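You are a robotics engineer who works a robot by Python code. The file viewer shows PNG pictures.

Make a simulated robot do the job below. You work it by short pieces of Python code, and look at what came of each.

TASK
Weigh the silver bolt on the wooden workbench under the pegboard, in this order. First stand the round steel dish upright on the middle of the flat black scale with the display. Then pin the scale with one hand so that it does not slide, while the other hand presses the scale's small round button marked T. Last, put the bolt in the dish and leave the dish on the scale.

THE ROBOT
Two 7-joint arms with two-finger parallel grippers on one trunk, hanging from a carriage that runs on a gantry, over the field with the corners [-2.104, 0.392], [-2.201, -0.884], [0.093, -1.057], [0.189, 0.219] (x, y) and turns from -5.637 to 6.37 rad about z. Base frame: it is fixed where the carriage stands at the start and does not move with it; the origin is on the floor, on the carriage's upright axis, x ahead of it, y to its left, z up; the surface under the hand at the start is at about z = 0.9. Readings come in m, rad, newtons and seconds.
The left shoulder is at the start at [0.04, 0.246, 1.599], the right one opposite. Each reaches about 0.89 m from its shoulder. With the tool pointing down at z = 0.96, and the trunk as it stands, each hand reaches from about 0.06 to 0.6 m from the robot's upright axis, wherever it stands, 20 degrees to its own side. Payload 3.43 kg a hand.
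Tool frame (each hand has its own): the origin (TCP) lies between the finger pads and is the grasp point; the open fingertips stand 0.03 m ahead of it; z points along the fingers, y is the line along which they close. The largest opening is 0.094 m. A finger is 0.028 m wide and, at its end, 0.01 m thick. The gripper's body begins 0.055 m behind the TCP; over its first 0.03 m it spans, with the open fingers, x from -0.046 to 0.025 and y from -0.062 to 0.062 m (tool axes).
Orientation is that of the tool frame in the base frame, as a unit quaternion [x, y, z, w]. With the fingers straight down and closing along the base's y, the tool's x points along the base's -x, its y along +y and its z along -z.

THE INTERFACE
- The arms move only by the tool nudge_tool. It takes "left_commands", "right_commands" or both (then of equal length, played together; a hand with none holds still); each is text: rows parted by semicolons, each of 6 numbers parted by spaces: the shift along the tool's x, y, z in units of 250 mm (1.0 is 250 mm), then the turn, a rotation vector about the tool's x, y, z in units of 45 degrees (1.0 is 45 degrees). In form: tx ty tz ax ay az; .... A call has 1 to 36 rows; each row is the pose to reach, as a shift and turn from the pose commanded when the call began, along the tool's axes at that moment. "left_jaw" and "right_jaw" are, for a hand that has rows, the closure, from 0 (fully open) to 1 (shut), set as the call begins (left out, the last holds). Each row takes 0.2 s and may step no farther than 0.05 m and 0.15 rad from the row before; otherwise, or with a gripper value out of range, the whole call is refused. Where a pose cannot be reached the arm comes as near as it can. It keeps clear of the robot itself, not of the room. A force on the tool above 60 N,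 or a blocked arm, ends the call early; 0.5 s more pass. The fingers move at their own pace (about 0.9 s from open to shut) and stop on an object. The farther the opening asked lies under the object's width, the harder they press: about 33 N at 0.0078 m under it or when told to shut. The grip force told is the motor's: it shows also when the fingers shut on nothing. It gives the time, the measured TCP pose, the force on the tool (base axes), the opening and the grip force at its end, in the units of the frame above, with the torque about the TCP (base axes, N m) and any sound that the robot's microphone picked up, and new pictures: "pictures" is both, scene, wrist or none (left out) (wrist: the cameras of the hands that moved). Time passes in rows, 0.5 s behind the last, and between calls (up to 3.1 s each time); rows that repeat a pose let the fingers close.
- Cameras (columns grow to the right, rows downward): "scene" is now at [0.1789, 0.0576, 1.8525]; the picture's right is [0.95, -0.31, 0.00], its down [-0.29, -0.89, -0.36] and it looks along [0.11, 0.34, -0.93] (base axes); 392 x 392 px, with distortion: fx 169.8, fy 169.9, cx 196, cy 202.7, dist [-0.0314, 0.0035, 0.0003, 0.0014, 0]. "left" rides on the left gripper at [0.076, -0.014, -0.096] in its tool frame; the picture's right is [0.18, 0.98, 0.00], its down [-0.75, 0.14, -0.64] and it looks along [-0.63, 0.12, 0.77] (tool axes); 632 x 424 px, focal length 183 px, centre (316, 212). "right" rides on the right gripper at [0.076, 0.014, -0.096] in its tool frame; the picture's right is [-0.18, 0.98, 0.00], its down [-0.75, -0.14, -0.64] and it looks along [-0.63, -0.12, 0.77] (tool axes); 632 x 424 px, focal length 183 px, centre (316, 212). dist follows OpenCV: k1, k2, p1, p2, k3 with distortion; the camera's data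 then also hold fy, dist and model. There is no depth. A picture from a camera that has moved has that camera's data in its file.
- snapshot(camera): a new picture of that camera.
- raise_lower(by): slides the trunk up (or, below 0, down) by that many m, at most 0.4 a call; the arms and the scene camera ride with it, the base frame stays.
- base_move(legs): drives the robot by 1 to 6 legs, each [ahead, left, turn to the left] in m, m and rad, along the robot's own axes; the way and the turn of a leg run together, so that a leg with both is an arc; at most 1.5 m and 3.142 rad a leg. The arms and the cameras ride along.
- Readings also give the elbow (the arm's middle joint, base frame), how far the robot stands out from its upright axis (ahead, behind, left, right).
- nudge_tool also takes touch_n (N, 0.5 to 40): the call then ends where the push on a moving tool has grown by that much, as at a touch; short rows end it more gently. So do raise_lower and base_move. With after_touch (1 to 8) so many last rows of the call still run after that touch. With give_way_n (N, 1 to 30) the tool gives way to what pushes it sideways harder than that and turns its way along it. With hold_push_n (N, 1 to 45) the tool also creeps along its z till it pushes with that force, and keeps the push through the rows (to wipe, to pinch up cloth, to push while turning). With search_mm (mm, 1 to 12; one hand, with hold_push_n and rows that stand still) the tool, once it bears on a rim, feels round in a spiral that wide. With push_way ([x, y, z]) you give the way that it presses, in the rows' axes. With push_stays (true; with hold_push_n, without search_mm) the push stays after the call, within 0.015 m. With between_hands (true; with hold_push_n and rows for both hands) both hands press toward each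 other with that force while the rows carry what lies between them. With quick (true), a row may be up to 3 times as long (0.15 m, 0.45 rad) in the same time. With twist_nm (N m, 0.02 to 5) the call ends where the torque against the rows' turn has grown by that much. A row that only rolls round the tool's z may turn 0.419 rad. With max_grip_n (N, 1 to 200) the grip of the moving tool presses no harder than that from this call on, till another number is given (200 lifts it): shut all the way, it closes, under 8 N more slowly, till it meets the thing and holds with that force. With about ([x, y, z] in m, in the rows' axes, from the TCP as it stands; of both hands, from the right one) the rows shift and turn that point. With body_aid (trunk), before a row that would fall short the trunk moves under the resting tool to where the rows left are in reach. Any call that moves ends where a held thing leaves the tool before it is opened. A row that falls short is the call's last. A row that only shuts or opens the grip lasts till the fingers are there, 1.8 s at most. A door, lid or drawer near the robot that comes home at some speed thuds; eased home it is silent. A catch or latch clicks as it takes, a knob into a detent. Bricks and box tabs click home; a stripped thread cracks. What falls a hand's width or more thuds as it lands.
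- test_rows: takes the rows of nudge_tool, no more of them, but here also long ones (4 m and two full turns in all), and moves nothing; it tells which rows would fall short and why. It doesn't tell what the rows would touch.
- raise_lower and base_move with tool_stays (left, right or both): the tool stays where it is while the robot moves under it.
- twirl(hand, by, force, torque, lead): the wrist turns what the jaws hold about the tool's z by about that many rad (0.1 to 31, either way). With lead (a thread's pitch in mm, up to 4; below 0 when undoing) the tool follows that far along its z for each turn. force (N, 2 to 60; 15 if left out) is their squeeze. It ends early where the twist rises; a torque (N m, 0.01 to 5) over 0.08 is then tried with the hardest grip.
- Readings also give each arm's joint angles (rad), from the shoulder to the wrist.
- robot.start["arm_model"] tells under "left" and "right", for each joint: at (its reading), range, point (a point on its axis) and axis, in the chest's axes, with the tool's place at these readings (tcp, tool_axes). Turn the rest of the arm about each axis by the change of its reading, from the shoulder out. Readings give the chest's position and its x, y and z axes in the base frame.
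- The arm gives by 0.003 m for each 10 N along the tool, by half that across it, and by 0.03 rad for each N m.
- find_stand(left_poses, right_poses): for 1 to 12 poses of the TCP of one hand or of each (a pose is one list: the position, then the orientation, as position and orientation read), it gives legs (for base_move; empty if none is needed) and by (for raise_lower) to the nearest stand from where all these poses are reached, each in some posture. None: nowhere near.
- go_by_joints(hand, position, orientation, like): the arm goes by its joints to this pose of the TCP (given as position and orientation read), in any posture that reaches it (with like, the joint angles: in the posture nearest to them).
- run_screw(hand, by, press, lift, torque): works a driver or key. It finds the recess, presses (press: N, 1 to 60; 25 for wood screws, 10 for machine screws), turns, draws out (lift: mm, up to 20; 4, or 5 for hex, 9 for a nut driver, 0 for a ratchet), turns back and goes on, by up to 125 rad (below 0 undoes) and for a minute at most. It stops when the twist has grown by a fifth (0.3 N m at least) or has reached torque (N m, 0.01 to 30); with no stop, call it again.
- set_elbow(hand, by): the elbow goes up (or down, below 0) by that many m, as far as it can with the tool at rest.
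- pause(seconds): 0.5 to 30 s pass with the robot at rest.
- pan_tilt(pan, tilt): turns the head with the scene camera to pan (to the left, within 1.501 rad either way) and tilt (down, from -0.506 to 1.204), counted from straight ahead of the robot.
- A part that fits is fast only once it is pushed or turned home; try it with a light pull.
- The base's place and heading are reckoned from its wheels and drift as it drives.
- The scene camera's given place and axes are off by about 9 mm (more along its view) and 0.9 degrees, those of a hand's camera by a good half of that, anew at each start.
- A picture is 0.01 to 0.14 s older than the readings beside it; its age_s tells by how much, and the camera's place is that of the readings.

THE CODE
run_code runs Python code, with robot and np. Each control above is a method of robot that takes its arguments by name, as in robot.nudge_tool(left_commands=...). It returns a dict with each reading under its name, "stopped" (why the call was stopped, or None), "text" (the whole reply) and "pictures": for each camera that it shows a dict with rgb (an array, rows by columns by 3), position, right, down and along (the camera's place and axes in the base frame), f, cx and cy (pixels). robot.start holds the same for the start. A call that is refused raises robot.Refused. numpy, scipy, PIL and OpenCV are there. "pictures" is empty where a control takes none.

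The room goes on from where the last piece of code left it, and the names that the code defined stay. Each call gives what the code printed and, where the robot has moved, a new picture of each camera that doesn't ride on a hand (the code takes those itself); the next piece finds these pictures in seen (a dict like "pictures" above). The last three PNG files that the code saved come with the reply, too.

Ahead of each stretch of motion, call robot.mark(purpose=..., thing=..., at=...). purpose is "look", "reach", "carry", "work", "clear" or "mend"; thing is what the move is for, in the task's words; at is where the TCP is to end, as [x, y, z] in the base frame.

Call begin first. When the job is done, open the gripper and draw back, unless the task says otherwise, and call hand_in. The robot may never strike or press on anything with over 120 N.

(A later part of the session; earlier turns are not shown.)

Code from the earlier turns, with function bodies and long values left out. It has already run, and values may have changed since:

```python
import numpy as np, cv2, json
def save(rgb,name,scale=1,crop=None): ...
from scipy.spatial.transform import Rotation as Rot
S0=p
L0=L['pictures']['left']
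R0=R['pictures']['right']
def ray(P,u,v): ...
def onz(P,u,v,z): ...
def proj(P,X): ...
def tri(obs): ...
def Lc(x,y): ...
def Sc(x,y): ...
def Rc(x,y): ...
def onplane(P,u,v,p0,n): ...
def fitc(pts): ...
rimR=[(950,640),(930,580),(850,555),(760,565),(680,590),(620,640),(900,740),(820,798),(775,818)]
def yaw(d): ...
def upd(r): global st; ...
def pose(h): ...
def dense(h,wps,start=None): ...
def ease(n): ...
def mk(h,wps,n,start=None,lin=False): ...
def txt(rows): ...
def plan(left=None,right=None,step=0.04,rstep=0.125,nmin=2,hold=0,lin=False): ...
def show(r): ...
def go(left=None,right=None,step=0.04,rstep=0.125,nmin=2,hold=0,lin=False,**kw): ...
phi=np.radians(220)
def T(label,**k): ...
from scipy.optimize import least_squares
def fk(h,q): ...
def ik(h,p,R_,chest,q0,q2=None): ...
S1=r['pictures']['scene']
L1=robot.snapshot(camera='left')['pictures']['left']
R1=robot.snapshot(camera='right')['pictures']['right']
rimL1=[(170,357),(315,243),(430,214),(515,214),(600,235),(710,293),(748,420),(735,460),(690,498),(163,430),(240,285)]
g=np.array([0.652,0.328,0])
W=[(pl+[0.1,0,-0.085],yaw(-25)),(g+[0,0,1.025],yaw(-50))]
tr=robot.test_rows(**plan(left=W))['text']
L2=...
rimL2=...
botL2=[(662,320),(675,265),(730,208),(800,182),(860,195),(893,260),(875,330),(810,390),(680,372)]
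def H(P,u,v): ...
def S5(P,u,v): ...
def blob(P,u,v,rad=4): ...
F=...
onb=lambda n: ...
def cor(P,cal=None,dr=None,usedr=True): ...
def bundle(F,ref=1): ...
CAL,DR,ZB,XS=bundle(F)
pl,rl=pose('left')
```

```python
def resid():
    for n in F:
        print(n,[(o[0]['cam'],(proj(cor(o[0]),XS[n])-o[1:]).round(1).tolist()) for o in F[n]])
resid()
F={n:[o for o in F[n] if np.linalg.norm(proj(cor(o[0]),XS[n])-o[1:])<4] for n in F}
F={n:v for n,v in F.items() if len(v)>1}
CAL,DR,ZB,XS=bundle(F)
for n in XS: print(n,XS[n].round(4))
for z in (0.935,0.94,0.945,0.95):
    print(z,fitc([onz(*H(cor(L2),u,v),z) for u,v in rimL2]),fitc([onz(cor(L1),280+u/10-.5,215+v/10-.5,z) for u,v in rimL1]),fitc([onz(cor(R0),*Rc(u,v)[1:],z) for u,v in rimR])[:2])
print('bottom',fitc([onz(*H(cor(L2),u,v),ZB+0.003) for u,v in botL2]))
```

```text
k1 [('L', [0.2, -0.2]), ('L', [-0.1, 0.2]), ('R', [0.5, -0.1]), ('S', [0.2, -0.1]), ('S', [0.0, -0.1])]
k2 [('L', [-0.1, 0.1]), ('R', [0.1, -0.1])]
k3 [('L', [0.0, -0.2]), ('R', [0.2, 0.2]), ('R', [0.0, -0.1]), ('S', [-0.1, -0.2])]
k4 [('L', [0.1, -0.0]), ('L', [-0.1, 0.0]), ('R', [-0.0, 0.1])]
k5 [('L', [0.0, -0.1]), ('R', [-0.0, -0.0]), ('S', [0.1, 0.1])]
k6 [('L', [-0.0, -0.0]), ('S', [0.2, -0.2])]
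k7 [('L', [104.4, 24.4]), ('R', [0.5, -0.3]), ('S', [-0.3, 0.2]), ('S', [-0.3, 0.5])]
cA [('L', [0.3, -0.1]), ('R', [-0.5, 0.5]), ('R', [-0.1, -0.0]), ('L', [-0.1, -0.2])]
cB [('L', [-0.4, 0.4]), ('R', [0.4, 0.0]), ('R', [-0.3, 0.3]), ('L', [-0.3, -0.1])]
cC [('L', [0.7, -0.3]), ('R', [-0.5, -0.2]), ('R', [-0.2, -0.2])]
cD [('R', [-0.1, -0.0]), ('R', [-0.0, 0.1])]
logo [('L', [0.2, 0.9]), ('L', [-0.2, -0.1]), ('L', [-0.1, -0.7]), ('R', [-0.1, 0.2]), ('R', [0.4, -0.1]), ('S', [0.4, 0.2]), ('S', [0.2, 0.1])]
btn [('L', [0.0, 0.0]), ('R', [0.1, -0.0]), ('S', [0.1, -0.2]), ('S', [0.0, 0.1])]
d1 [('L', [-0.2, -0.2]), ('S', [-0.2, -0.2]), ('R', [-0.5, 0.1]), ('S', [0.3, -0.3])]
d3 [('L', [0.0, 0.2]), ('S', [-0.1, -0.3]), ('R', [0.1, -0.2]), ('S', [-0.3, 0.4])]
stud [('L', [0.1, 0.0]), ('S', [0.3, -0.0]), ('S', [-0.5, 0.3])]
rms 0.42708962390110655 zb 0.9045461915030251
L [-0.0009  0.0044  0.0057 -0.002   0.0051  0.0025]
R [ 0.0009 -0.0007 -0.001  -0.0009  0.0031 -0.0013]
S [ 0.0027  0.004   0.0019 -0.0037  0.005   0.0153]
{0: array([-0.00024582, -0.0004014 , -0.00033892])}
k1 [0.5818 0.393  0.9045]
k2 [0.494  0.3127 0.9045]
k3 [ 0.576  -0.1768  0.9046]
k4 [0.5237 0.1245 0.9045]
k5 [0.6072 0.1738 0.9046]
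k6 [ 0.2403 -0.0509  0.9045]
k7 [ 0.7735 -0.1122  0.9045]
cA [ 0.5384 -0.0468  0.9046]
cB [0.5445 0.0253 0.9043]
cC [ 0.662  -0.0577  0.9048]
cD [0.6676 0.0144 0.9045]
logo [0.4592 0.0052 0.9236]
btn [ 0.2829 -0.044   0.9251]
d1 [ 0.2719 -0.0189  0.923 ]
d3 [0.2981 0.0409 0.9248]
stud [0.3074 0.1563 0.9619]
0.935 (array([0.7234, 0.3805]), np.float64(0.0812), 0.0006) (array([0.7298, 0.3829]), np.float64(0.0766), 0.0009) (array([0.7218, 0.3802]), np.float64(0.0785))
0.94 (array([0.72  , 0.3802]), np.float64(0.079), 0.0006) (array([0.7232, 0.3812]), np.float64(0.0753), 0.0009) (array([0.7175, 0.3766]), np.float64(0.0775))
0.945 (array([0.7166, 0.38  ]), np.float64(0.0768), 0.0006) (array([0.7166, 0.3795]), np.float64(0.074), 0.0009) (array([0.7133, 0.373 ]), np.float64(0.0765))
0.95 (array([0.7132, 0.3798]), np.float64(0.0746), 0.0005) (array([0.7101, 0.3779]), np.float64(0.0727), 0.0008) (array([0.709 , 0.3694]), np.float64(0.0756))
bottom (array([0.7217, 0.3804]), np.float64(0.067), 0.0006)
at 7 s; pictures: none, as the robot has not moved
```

```python
dc=np.array([0.718,0.380,0]); u_=np.array([np.cos(phi),np.sin(phi),0])
def lean(R_,dirv,deg):
    # lean the tool so that its wrist moves toward dirv
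    ax=np.cross([0,0,1],dirv); ax=ax/np.linalg.norm(ax)
    return Rot.from_rotvec(ax*np.radians(deg))*R_
Rg=lean(yaw(-50),u_,8); Pg=dc+0.0745*u_+[0,0,0.948]
print(Pg,Rg.as_matrix().round(3))
W=[(Pg,Rg)]
tr=robot.test_rows(**plan(left=W,step=0.025))['text']; print(tr)
if 'every row' in tr:
    robot.mark(purpose='reach',thing='round steel dish',at=Pg.tolist())
    r=go(left=W,step=0.025,pictures='wrist')
    L3=r['pictures']['left']; L3['cam']='L';L3['stand']=1; save(L3['rgb'],'a.png',2)
    if not r['stopped'] and np.linalg.norm(r['left_contact_force'])<3:
        r=upd(robot.nudge_tool(left_commands='0 0 0 0 0 0',left_jaw=1,pictures='wrist')); print(r['text'])
        L4=r['pictures']['left']; L4['cam']='L';L4['stand']=1; save(L4['rgb'],'b.png',2)
```

```text
[0.66092969 0.33211232 0.948     ] [[-0.643  0.759  0.107]
 [ 0.766  0.637  0.089]
 [ 0.     0.139 -0.99 ]]
every row is in reach
t: 8.5
left_position: [0.6607, 0.3322, 0.9491]
left_orientation: [0.421, 0.904, 0.065, 0.034]
left_contact_force: [0.5, 0.7, 0.6]
left_torque: [0.01, 0.01, 0.02]
left_width: 0.0516
left_grasp_force: 0.1
left_joint angles: [0.216, 0.14, 0.003, 1.035, -0.11, -1.131, -0.794]
left_elbow: [0.307, 0.291, 1.2773]
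right_position: [0.5549, -0.2101, 1.0898]
right_orientation: [0.707, -0.707, -0.001, 0.002]
right_contact_force: [-0.3, 0.2, 0.4]
right_torque: [0.02, 0.01, 0.02]
right_width: 0.0941
right_grasp_force: 0.1
right_joint angles: [-0.063, 0.126, -0.321, 1.803, 0.644, -1.738, -1.876]
right_elbow: [0.215, -0.2791, 1.2628]
left joints allow a turn about the tool's z of: [4.538, -6.283]
trunk travel left (down, up): [-0.752, 0.029]
robot x, y, heading: [0.1645, -0.001, 0.003]
stands out: [0.543, 0.094, 0.396, 0.342]
chest position: [0.1639, 0.0005, 1.5983]
chest axes: [[1.0, 0.0, 0.0], [0.0, 1.0, 0.0], [0.0, 0.0, 1.0]]
head pan, tilt: [1.253, 1.201]
t: 9.7
left_position: [0.6596, 0.3333, 0.9499]
left_orientation: [0.419, 0.904, 0.074, 0.037]
left_contact_force: [-3.3, -1.5, 7.0]
left_mean force: [-0.68, -0.13, 2.07]
left_torque: [0.53, -0.47, 0.13]
left_width: 0.007
left_grasp_force: 32.4
left_joint angles: [0.204, 0.145, -0.012, 1.058, -0.096, -1.129, -0.787]
left_elbow: [0.3031, 0.2933, 1.2763]
right_position: [0.5549, -0.2099, 1.0896]
right_orientation: [0.707, -0.707, -0.001, 0.002]
right_contact_force: [0.7, -0.5, 0.5]
right_mean force: [0.06, -0.06, 0.13]
right_torque: [0.03, -0.01, 0.01]
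right_width: 0.0941
right_grasp_force: 0.2
right_joint angles: [-0.063, 0.126, -0.321, 1.801, 0.644, -1.738, -1.876]
right_elbow: [0.215, -0.2791, 1.2628]
left joints allow a turn about the tool's z of: [4.538, -6.283]
trunk travel left (down, up): [-0.752, 0.029]
robot x, y, heading: [0.1645, -0.001, 0.003]
stands out: [0.542, 0.094, 0.394, 0.342]
chest position: [0.1638, 0.0006, 1.5984]
chest axes: [[1.0, 0.0001, 0.0], [-0.0001, 1.0, 0.0002], [0.0, -0.0002, 1.0]]
head pan, tilt: [1.253, 1.201]
at 10 s; pictures: scene, a.png, b.png
```

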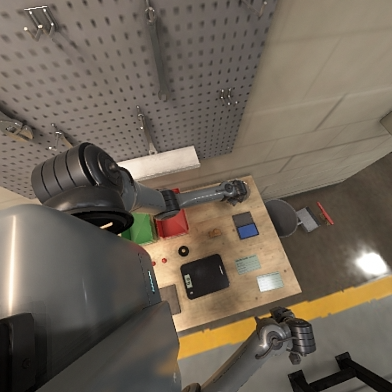

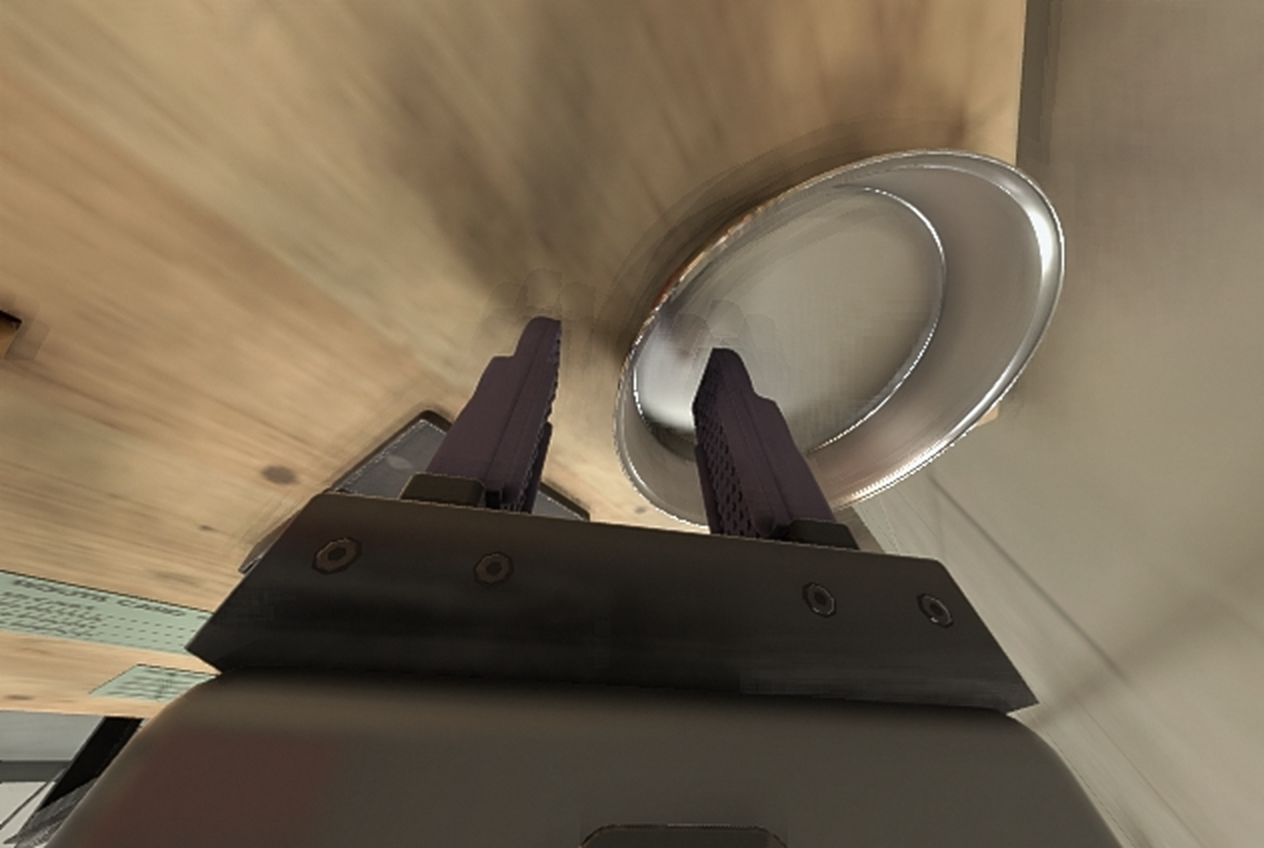

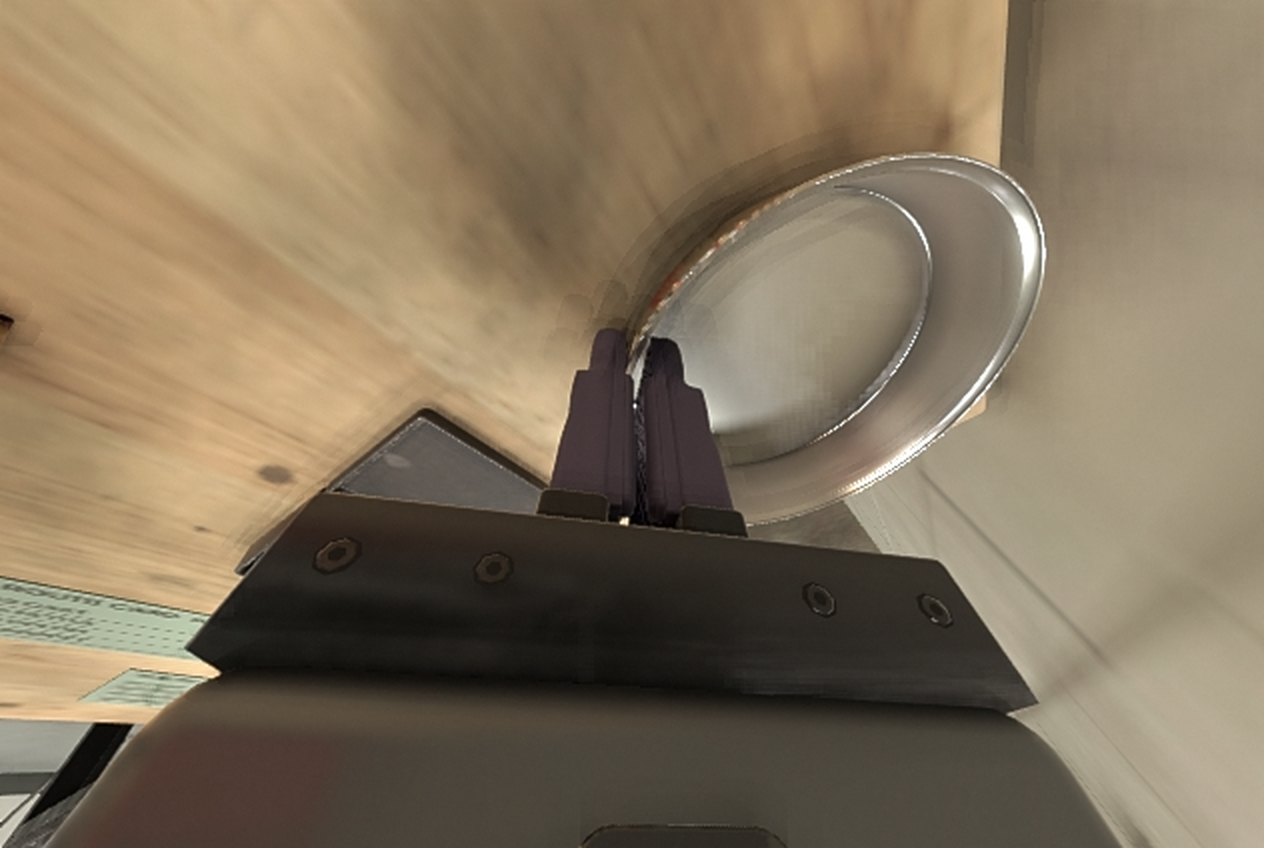

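```python
CMD={}
_pose_meas=pose
def pose(h): return CMD.get(h) or _pose_meas(h)
def go(left=None,right=None,step=0.04,rstep=0.125,nmin=2,hold=0,lin=False,**kw):
    r=upd(robot.nudge_tool(**plan(left,right,step,rstep,nmin,hold,lin),**kw)); print(r['text'])
    for h,w in(('left',left),('right',right)):
        if w:
            if r['stopped'] or kw.get('hold_push_n') or np.linalg.norm(np.array(r[h+'_position'])-w[-1][0])>0.006: CMD.pop(h,None)
            else: CMD[h]=(np.array(w[-1][0],float),w[-1][1])
    return r
def snap(c,stand):
    P=robot.snapshot(camera=c)['pictures'][c]; P['cam']=c[0].upper(); P['stand']=stand; return P
CMD['left']=(Pg,Rg)
Rc_=lean(yaw(-90),[-1,0,0],8)
W=[(Pg+[-0.004,-0.006,0.06],Rg),(np.array([0.62,0.22,1.045]),lean(yaw(-65),[np.cos(np.radians(205)),np.sin(np.radians(205)),0],8)),(np.array([0.535,0.01,1.04]),Rc_)]
tr=robot.test_rows(**plan(left=W))['text']; print(tr)
if 'every row' in tr:
    robot.mark(purpose='carry',thing='round steel dish',at=[0.295,0.008,0.967])
    r=go(left=W,hold=0)
    L5=snap('left',1); R5=snap('right',1)
    save(L5['rgb'],'a.png',2); save(R5['rgb'],'b.png',2)
```

```text
every row is in reach
t: 11.4
left_position: [0.6396, 0.2823, 1.0358]
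left_orientation: [0.481, 0.874, 0.062, 0.037]
left_contact_force: [0.0, -1.0, 0.2]
left_torque: [0.04, 0.0, 0.03]
left_width: 0.0
left_grasp_force: 24.0
left_joint angles: [0.068, 0.108, -0.016, 1.477, -0.204, -1.417, -0.789]
left_elbow: [0.2564, 0.2827, 1.266]
right_position: [0.5538, -0.2089, 1.0895]
right_orientation: [0.707, -0.707, -0.001, 0.002]
right_contact_force: [0.9, -0.4, -0.6]
right_torque: [0.02, 0.01, -0.03]
right_width: 0.0941
right_grasp_force: 0.1
right_joint angles: [-0.063, 0.126, -0.321, 1.803, 0.644, -1.738, -1.874]
right_elbow: [0.215, -0.2791, 1.2628]
left joints allow a turn about the tool's z of: [4.538, -2.618]
trunk travel left (down, up): [-0.752, 0.029]
robot x, y, heading: [0.1646, -0.0009, 0.003]
stands out: [0.523, 0.094, 0.357, 0.342]
chest position: [0.1641, 0.0004, 1.5994]
chest axes: [[1.0, 0.0001, 0.0], [-0.0001, 1.0, 0.0], [0.0, 0.0, 1.0]]
head pan, tilt: [1.253, 1.199]
stopped in row 7 (left hand): the held thing left the tool; the commanded pose is now the measured one
at 12 s; pictures: scene, a.png, b.png
```

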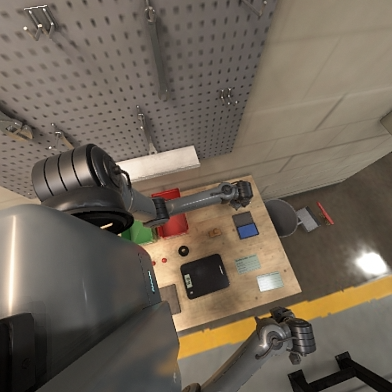

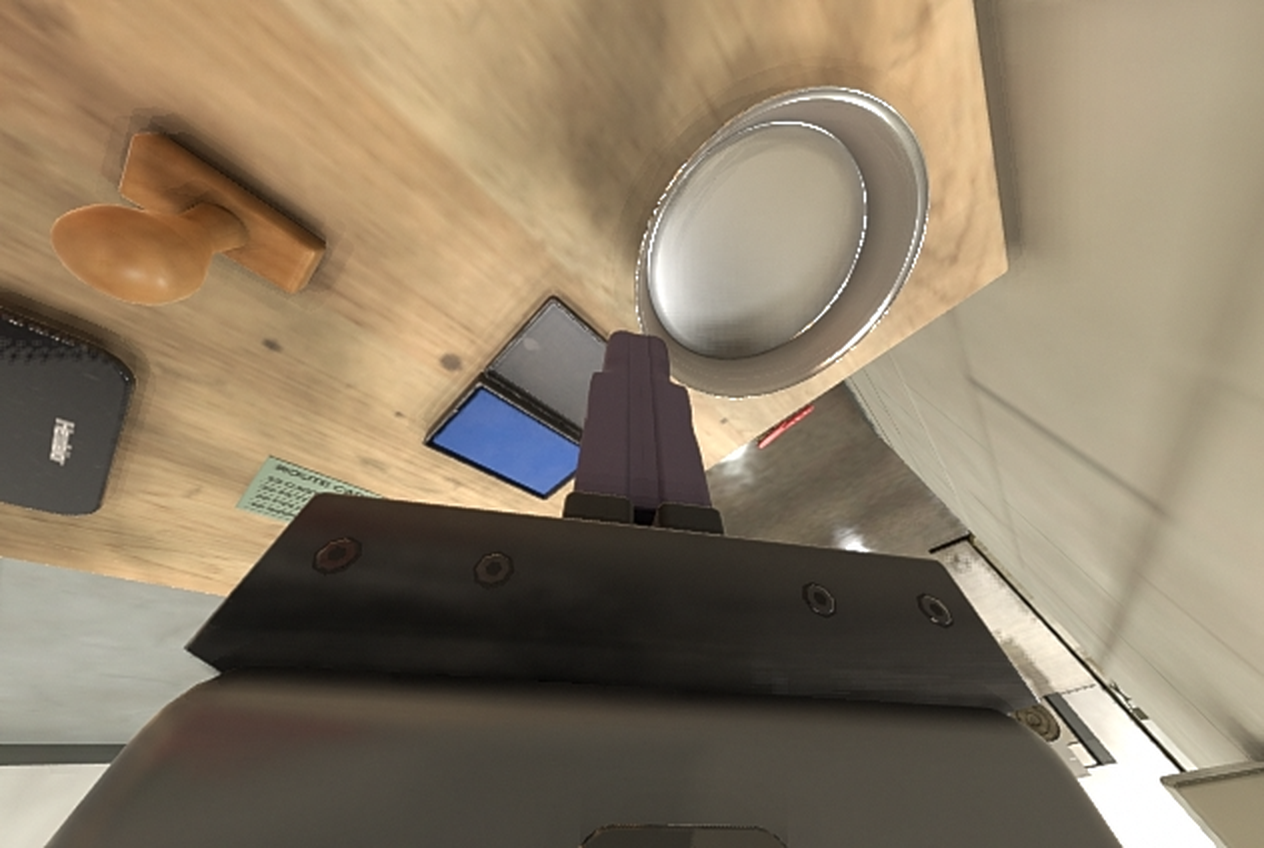

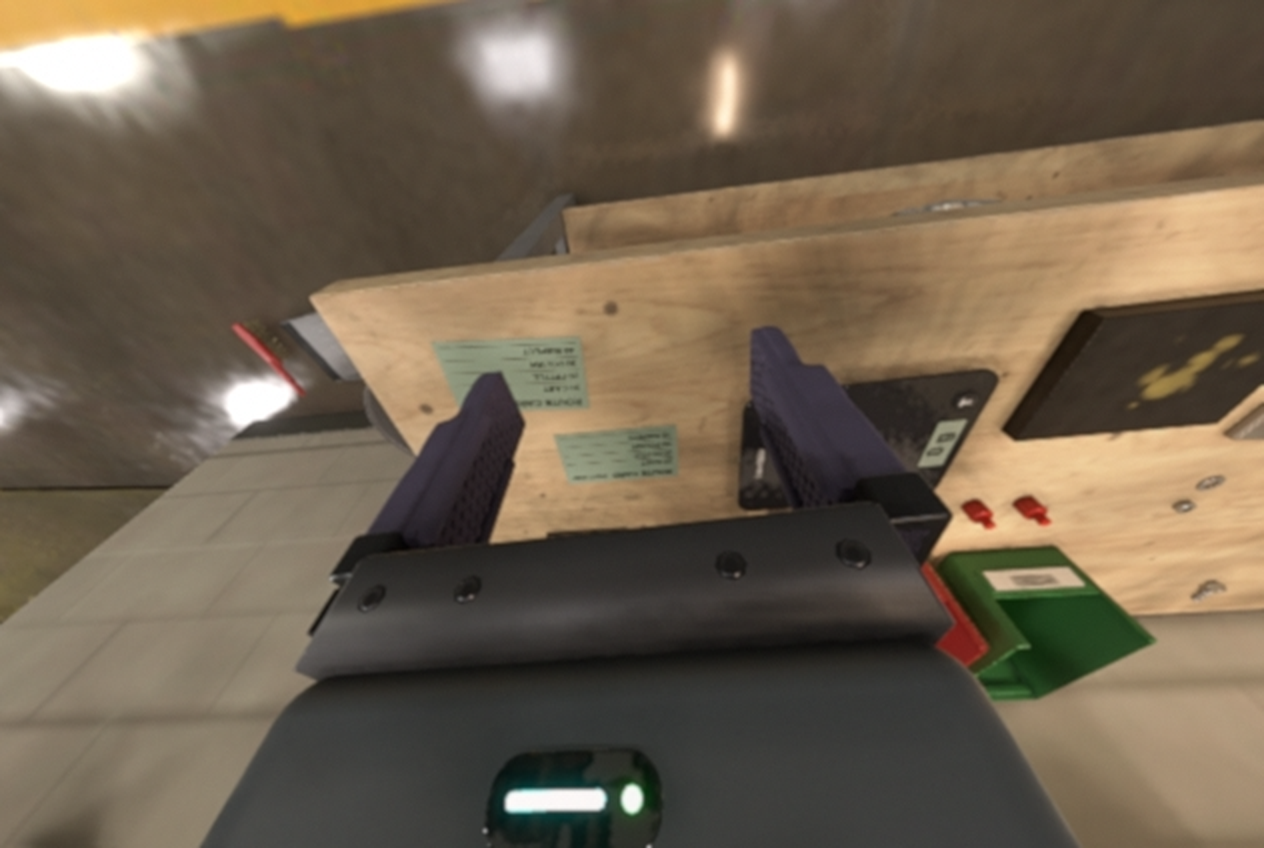

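```python
print(r['stopped'], [k for k in r if 'sound' in k or 'hear' in k])
save(L3['rgb'],'a.png',5,(290,60,550,280))
save(L5['rgb'],'b.png',7,(305,30,475,210))
save(L4['rgb'],'c.png',10,(270,130,390,270))
```

```text
stopped in row 7 (left hand): the held thing left the tool; the commanded pose is now the measured one []
at 12 s; pictures: a.png, b.png, c.png
```

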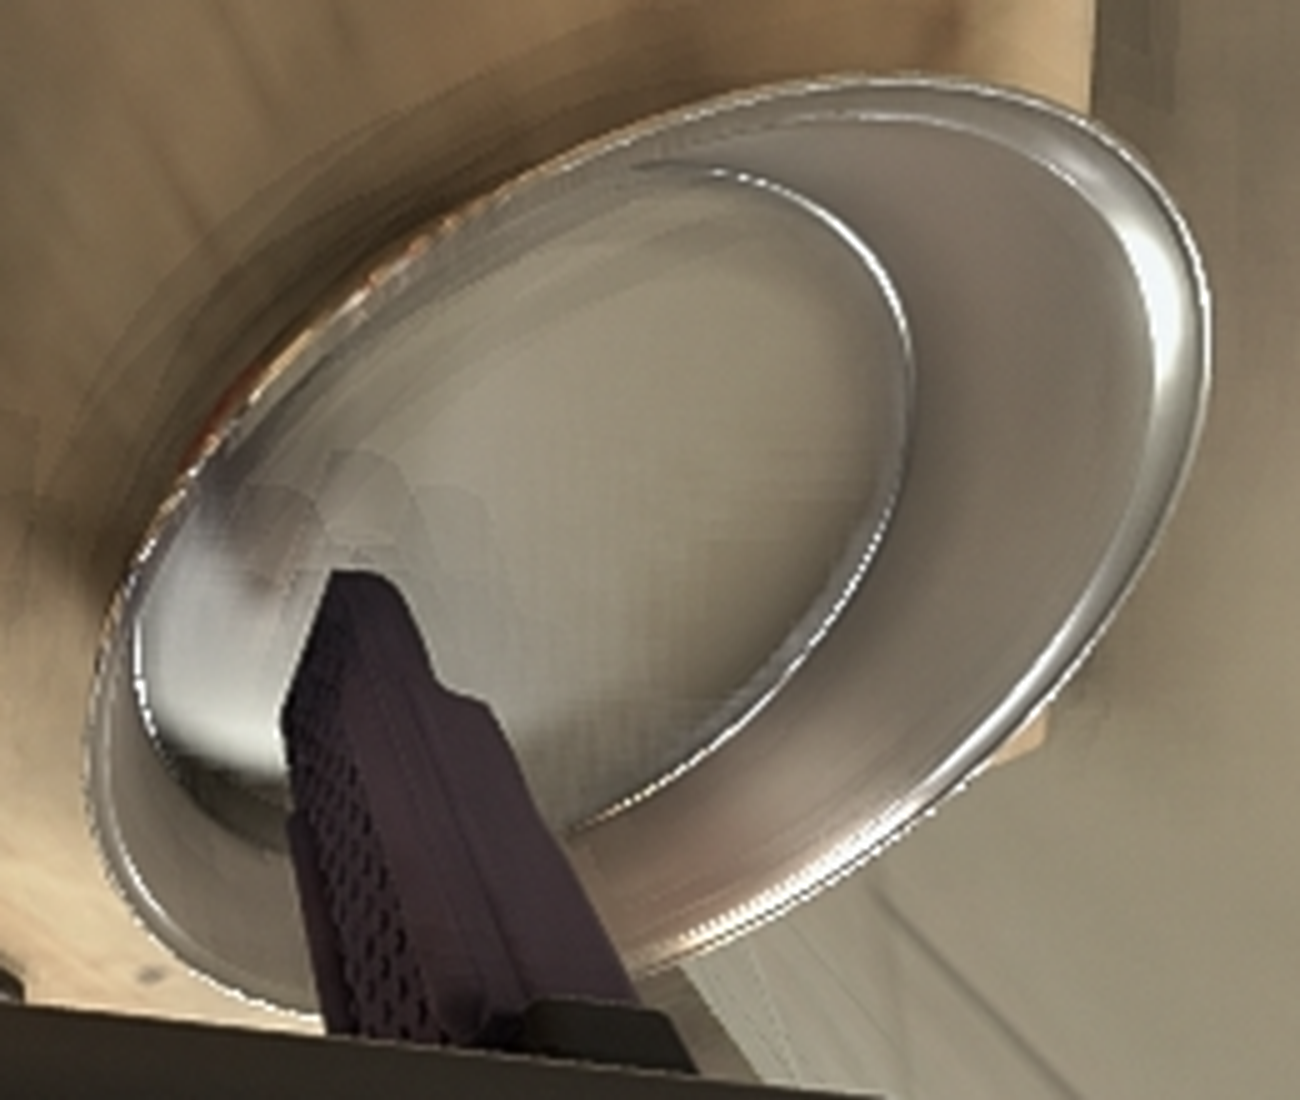

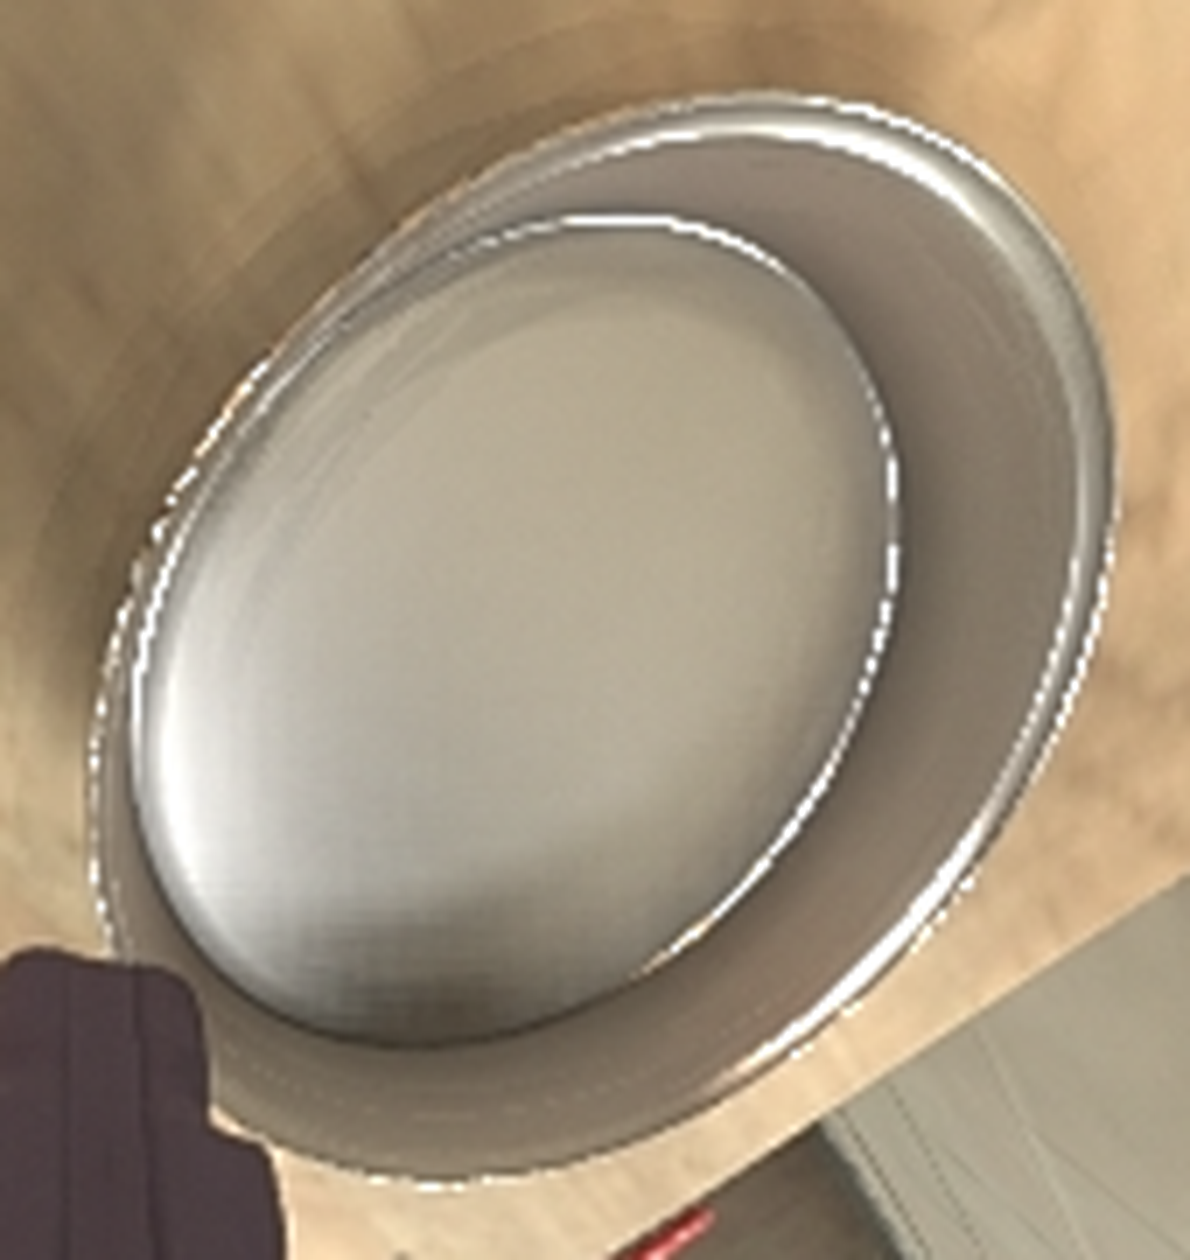

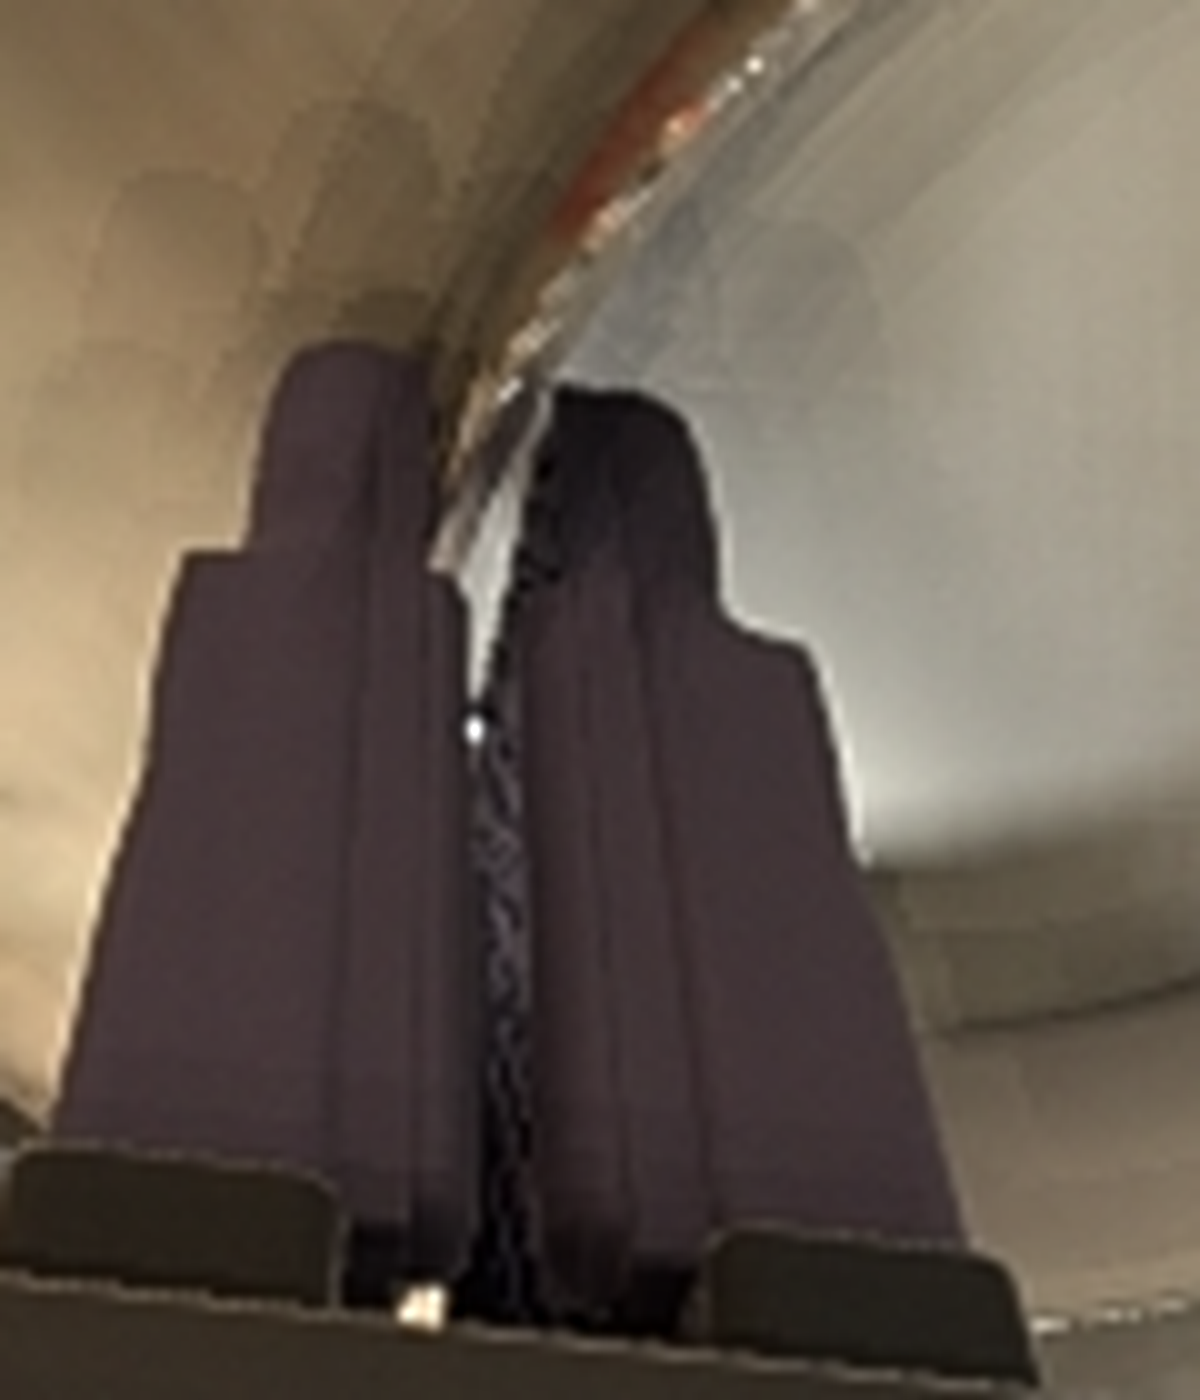

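```python
c3=lambda pts:[(cor(L3),290+u/5-.5,60+v/5-.5) for u,v in pts]
c2=lambda pts:[(cor(L2),310+u/6-.5,65+v/6-.5) for u,v in pts]
c5=lambda pts:[(cor(L5),305+u/7-.5,30+v/7-.5) for u,v in pts]
out3=c3([(88,770),(105,640),(150,540),(260,390),(400,262),(550,160),(720,95),(900,74),(1080,112),(1180,220),(1211,330),(1175,520),(1050,700),(900,832),(720,940),(300,1015),(190,968),(115,885)])
out2=c2([(66,610),(80,520),(122,412),(210,295),(300,208),(420,130),(560,85),(680,73),(820,100),(910,160),(1000,290),(1015,400),(990,540),(930,655),(810,792),(680,875),(540,925),(150,845),(85,745)])
in3=c3([(860,117),(960,127),(1060,172),(1130,260),(1158,370),(1140,520),(1070,640),(980,740),(820,862),(690,933),(160,925),(110,830),(100,760)])
in2=c2([(520,115),(650,103),(770,122),(860,170),(940,270),(982,400),(965,530),(900,650),(830,750),(720,835),(620,887)])
fl3=c3([(720,173),(820,210),(890,295),(912,390),(890,510),(830,620),(740,720),(610,810),(138,640),(142,710),(190,800)])
fl2=c2([(570,157),(660,175),(740,222),(805,320),(821,410),(795,540),(735,640),(660,720),(550,790),(135,490),(125,570),(150,680),(200,755),(160,410),(400,175)])
def circ(obs,x0=(0.718,0.38,0.94,0.075),fix=None):
    def f(x):
        z=x[2] if fix is None else fix
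        return [np.linalg.norm(onz(*o,z)[:2]-x[:2])-x[3] for o in obs]
    s=least_squares(f,x0); return s.x.round(4),round(float(np.std(s.fun)),4)
print('outer',circ(out3+out2)); print('inner',circ(in3+in2)); print('floor',circ(fl3+fl2))
out5=c5([(90,800),(100,720),(160,520),(250,380),(400,240),(600,125),(760,92),(900,122),(1040,240),(1115,450),(1090,660),(970,880),(800,1050),(600,1155),(430,1186),(300,1160),(105,930)])
fl5=c5([(620,218),(760,255),(860,370),(895,500),(875,660),(790,835),(690,935),(560,1020),(420,1047),(280,1020),(180,930),(137,780),(145,660),(210,490),(330,330),(490,242)])
zr=circ(out3+out2)[0][2]; zf=circ(fl3+fl2)[0][2]
print('new',circ(out5,fix=zr),circ(fl5,fix=zf))
```

```text
outer (array([0.7141, 0.3794, 0.9483, 0.0755]), 0.0008)
inner (array([0.7146, 0.3782, 0.946 , 0.0733]), 0.0009)
floor (array([0.716 , 0.3792, 0.9166, 0.0646]), 0.0008)
new (array([0.7045, 0.343 , 0.94  , 0.0748]), 0.0004) (array([0.7059, 0.3431, 0.9722, 0.0641]), 0.0005)
at 12 s; pictures: none, as the robot has not moved
```

```python
print('pad corners before',[onz(*H(cor(L2),u,v),0.91).round(3) for u,v in((518,332),(620,438),(380,441))])
print('pad corners now',[onz(*H(cor(L5),u,v),0.91).round(3) for u,v in((553,296),(424,443),(544,497))])
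dc=np.array([0.7048,0.343,0]); phi=np.radians(190); u_=np.array([np.cos(phi),np.sin(phi),0])
Rg=lean(yaw(-80),u_,20); zt=Rg.apply([0,0,1])
tip=dc+0.0655*u_+[0,0,0.921]; Pg=tip-0.03*zt
print(Pg)
W=[(Pg-0.055*zt,Rg),(Pg,Rg)]
tr=robot.test_rows(**plan(left=W,step=0.02))['text']; print(tr)
if 'every row' in tr:
    robot.mark(purpose='mend',thing='round steel dish',at=Pg.tolist())
    r=go(left=W,step=0.02,left_jaw=0.66)
    L6=snap('left',1); save(L6['rgb'],'a.png',2)
```

```text
pad corners before [array([0.631, 0.254, 0.91 ]), array([0.737, 0.245, 0.91 ]), array([0.622, 0.1  , 0.91 ])]
pad corners now [array([0.629, 0.251, 0.91 ]), array([0.62 , 0.099, 0.91 ]), array([0.731, 0.092, 0.91 ])]
[0.63019037 0.32984431 0.94919078]
every row is in reach
t: 14.3
left_position: [0.6312, 0.332, 0.9478]
left_orientation: [0.634, 0.754, 0.133, 0.109]
left_contact_force: [-0.3, 0.2, 0.2]
left_torque: [0.03, 0.0, 0.0]
left_width: 0.0321
left_grasp_force: 0.1
left_joint angles: [0.01, 0.274, -0.106, 1.262, -0.258, -0.892, -1.016]
left_elbow: [0.2381, 0.3332, 1.2757]
right_position: [0.5536, -0.2094, 1.0894]
right_orientation: [0.707, -0.707, -0.001, 0.002]
right_contact_force: [-0.3, 0.4, 0.0]
right_torque: [-0.02, -0.01, -0.02]
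right_width: 0.0941
right_grasp_force: 0.1
right_joint angles: [-0.063, 0.126, -0.321, 1.803, 0.644, -1.738, -1.876]
right_elbow: [0.215, -0.2791, 1.2628]
left joints allow a turn about the tool's z of: [4.014, -1.745]
trunk travel left (down, up): [-0.752, 0.029]
robot x, y, heading: [0.1645, -0.001, 0.003]
stands out: [0.504, 0.094, 0.426, 0.343]
chest position: [0.164, 0.0003, 1.5994]
chest axes: [[1.0, 0.0, 0.0], [0.0, 1.0, 0.0], [0.0, 0.0, 1.0]]
head pan, tilt: [1.253, 1.201]
at 14 s; pictures: scene, a.png
```

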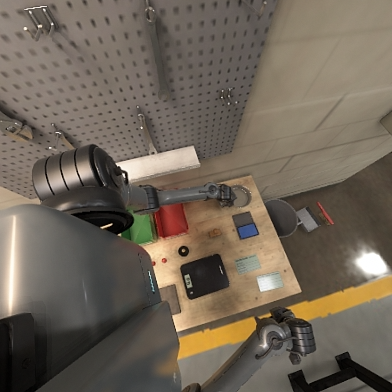

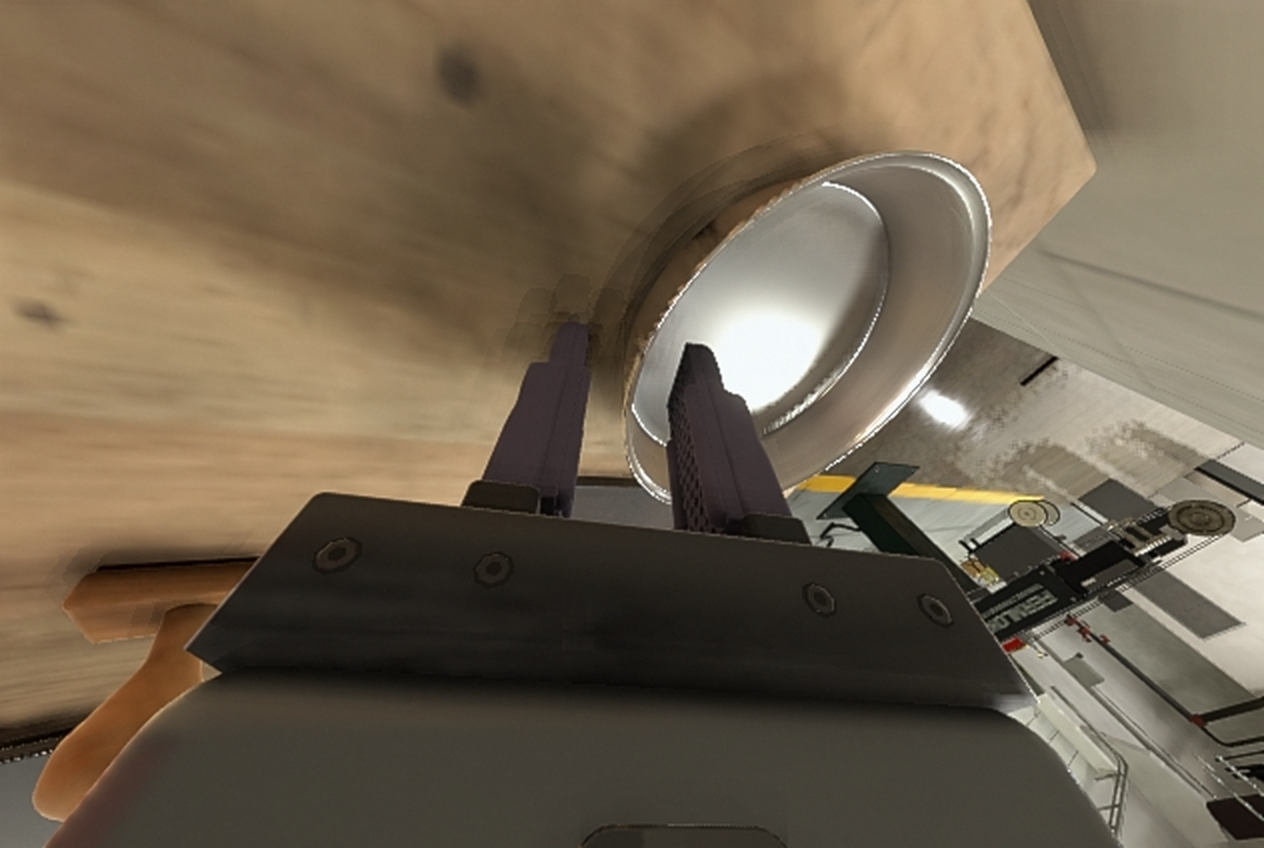

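```python
CMD['left']=_pose_meas('left')
r=upd(robot.nudge_tool(left_commands='0 0 0 0 0 0',left_jaw=1)); print(r['text'])
L7=snap('left',1); save(L7['rgb'],'a.png',2)
```

```text
t: 15.0
left_position: [0.6314, 0.3323, 0.9479]
left_orientation: [0.633, 0.755, 0.132, 0.108]
left_contact_force: [-0.1, 0.0, 0.6]
left_mean force: [0.55, 0.05, 0.16]
left_torque: [-0.01, 0.11, 0.03]
left_width: 0.0025
left_grasp_force: 33.5
left_joint angles: [0.01, 0.274, -0.105, 1.26, -0.258, -0.892, -1.016]
left_elbow: [0.2381, 0.3332, 1.2757]
right_position: [0.5538, -0.2092, 1.0894]
right_orientation: [0.707, -0.707, -0.001, 0.002]
right_contact_force: [0.1, -0.5, 0.3]
right_mean force: [-0.01, 0.33, -0.3]
right_torque: [-0.01, 0.01, 0.01]
right_width: 0.0941
right_grasp_force: 0.0
right_joint angles: [-0.063, 0.126, -0.321, 1.803, 0.644, -1.738, -1.876]
right_elbow: [0.215, -0.2791, 1.2628]
left joints allow a turn about the tool's z of: [4.014, -1.745]
trunk travel left (down, up): [-0.752, 0.029]
robot x, y, heading: [0.1645, -0.001, 0.003]
stands out: [0.498, 0.094, 0.426, 0.342]
chest position: [0.1641, 0.0004, 1.5994]
chest axes: [[1.0, 0.0, 0.0001], [0.0, 1.0, 0.0001], [-0.0001, -0.0001, 1.0]]
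head pan, tilt: [1.253, 1.201]
at 15 s; pictures: scene, a.png
```

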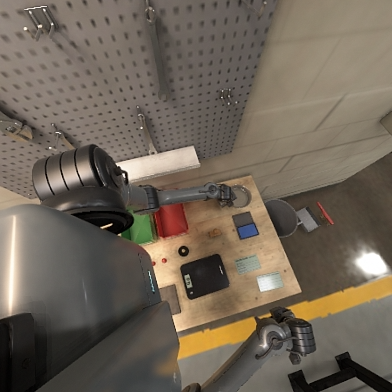

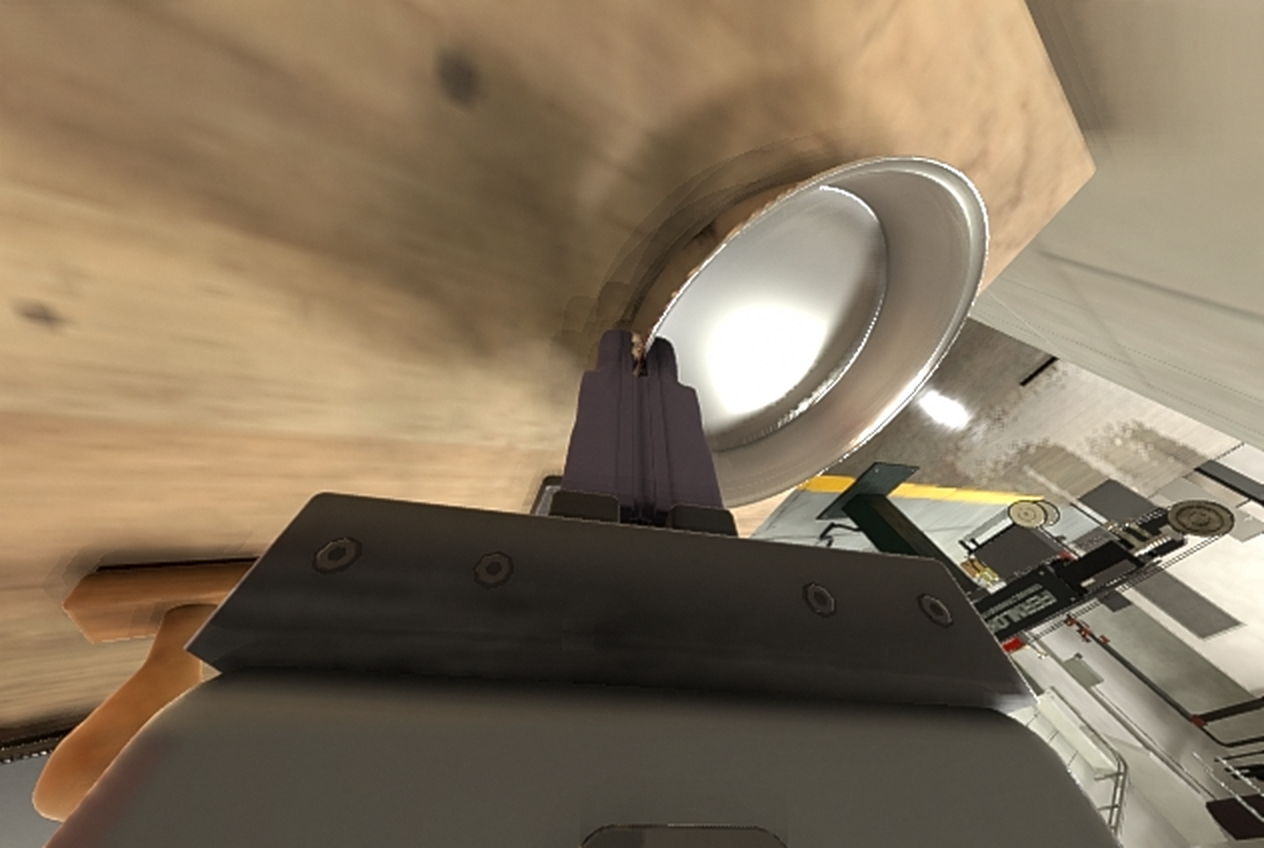

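```python
Pg,Rg=pose('left')
robot.mark(purpose='carry',thing='round steel dish',at=[0.295,0.008,0.967])
r=go(left=[(Pg+[0,0,0.025],Rg)],step=0.007,hold=0)
L8=snap('left',1); save(L8['rgb'],'a.png',2)
a=np.asarray(L7['rgb']).astype(float); b=np.asarray(L8['rgb']).astype(float)
save((a+b)/2,'b.png',5,(290,60,520,280))
```

```text
t: 16.3
left_position: [0.6301, 0.3322, 0.9733]
left_orientation: [0.635, 0.754, 0.132, 0.107]
left_contact_force: [0.5, -0.2, -3.5]
left_torque: [-0.05, 0.22, -0.02]
left_width: 0.0025
left_grasp_force: 32.8
left_joint angles: [-0.021, 0.265, -0.063, 1.365, -0.286, -0.97, -1.018]
left_elbow: [0.2271, 0.3301, 1.2718]
right_position: [0.5542, -0.2095, 1.0905]
right_orientation: [0.707, -0.707, -0.001, 0.002]
right_contact_force: [-0.2, 0.2, -0.1]
right_torque: [0.01, 0.03, -0.01]
right_width: 0.0941
right_grasp_force: 0.0
right_joint angles: [-0.063, 0.126, -0.321, 1.803, 0.644, -1.74, -1.876]
right_elbow: [0.215, -0.2791, 1.2628]
left joints allow a turn about the tool's z of: [4.014, -1.745]
trunk travel left (down, up): [-0.752, 0.029]
robot x, y, heading: [0.1645, -0.001, 0.003]
stands out: [0.497, 0.094, 0.424, 0.343]
chest position: [0.1639, 0.0002, 1.5994]
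chest axes: [[1.0, 0.0, -0.0002], [0.0, 1.0, -0.0001], [0.0002, 0.0001, 1.0]]
head pan, tilt: [1.253, 1.201]
at 16 s; pictures: scene, a.png, b.png
```

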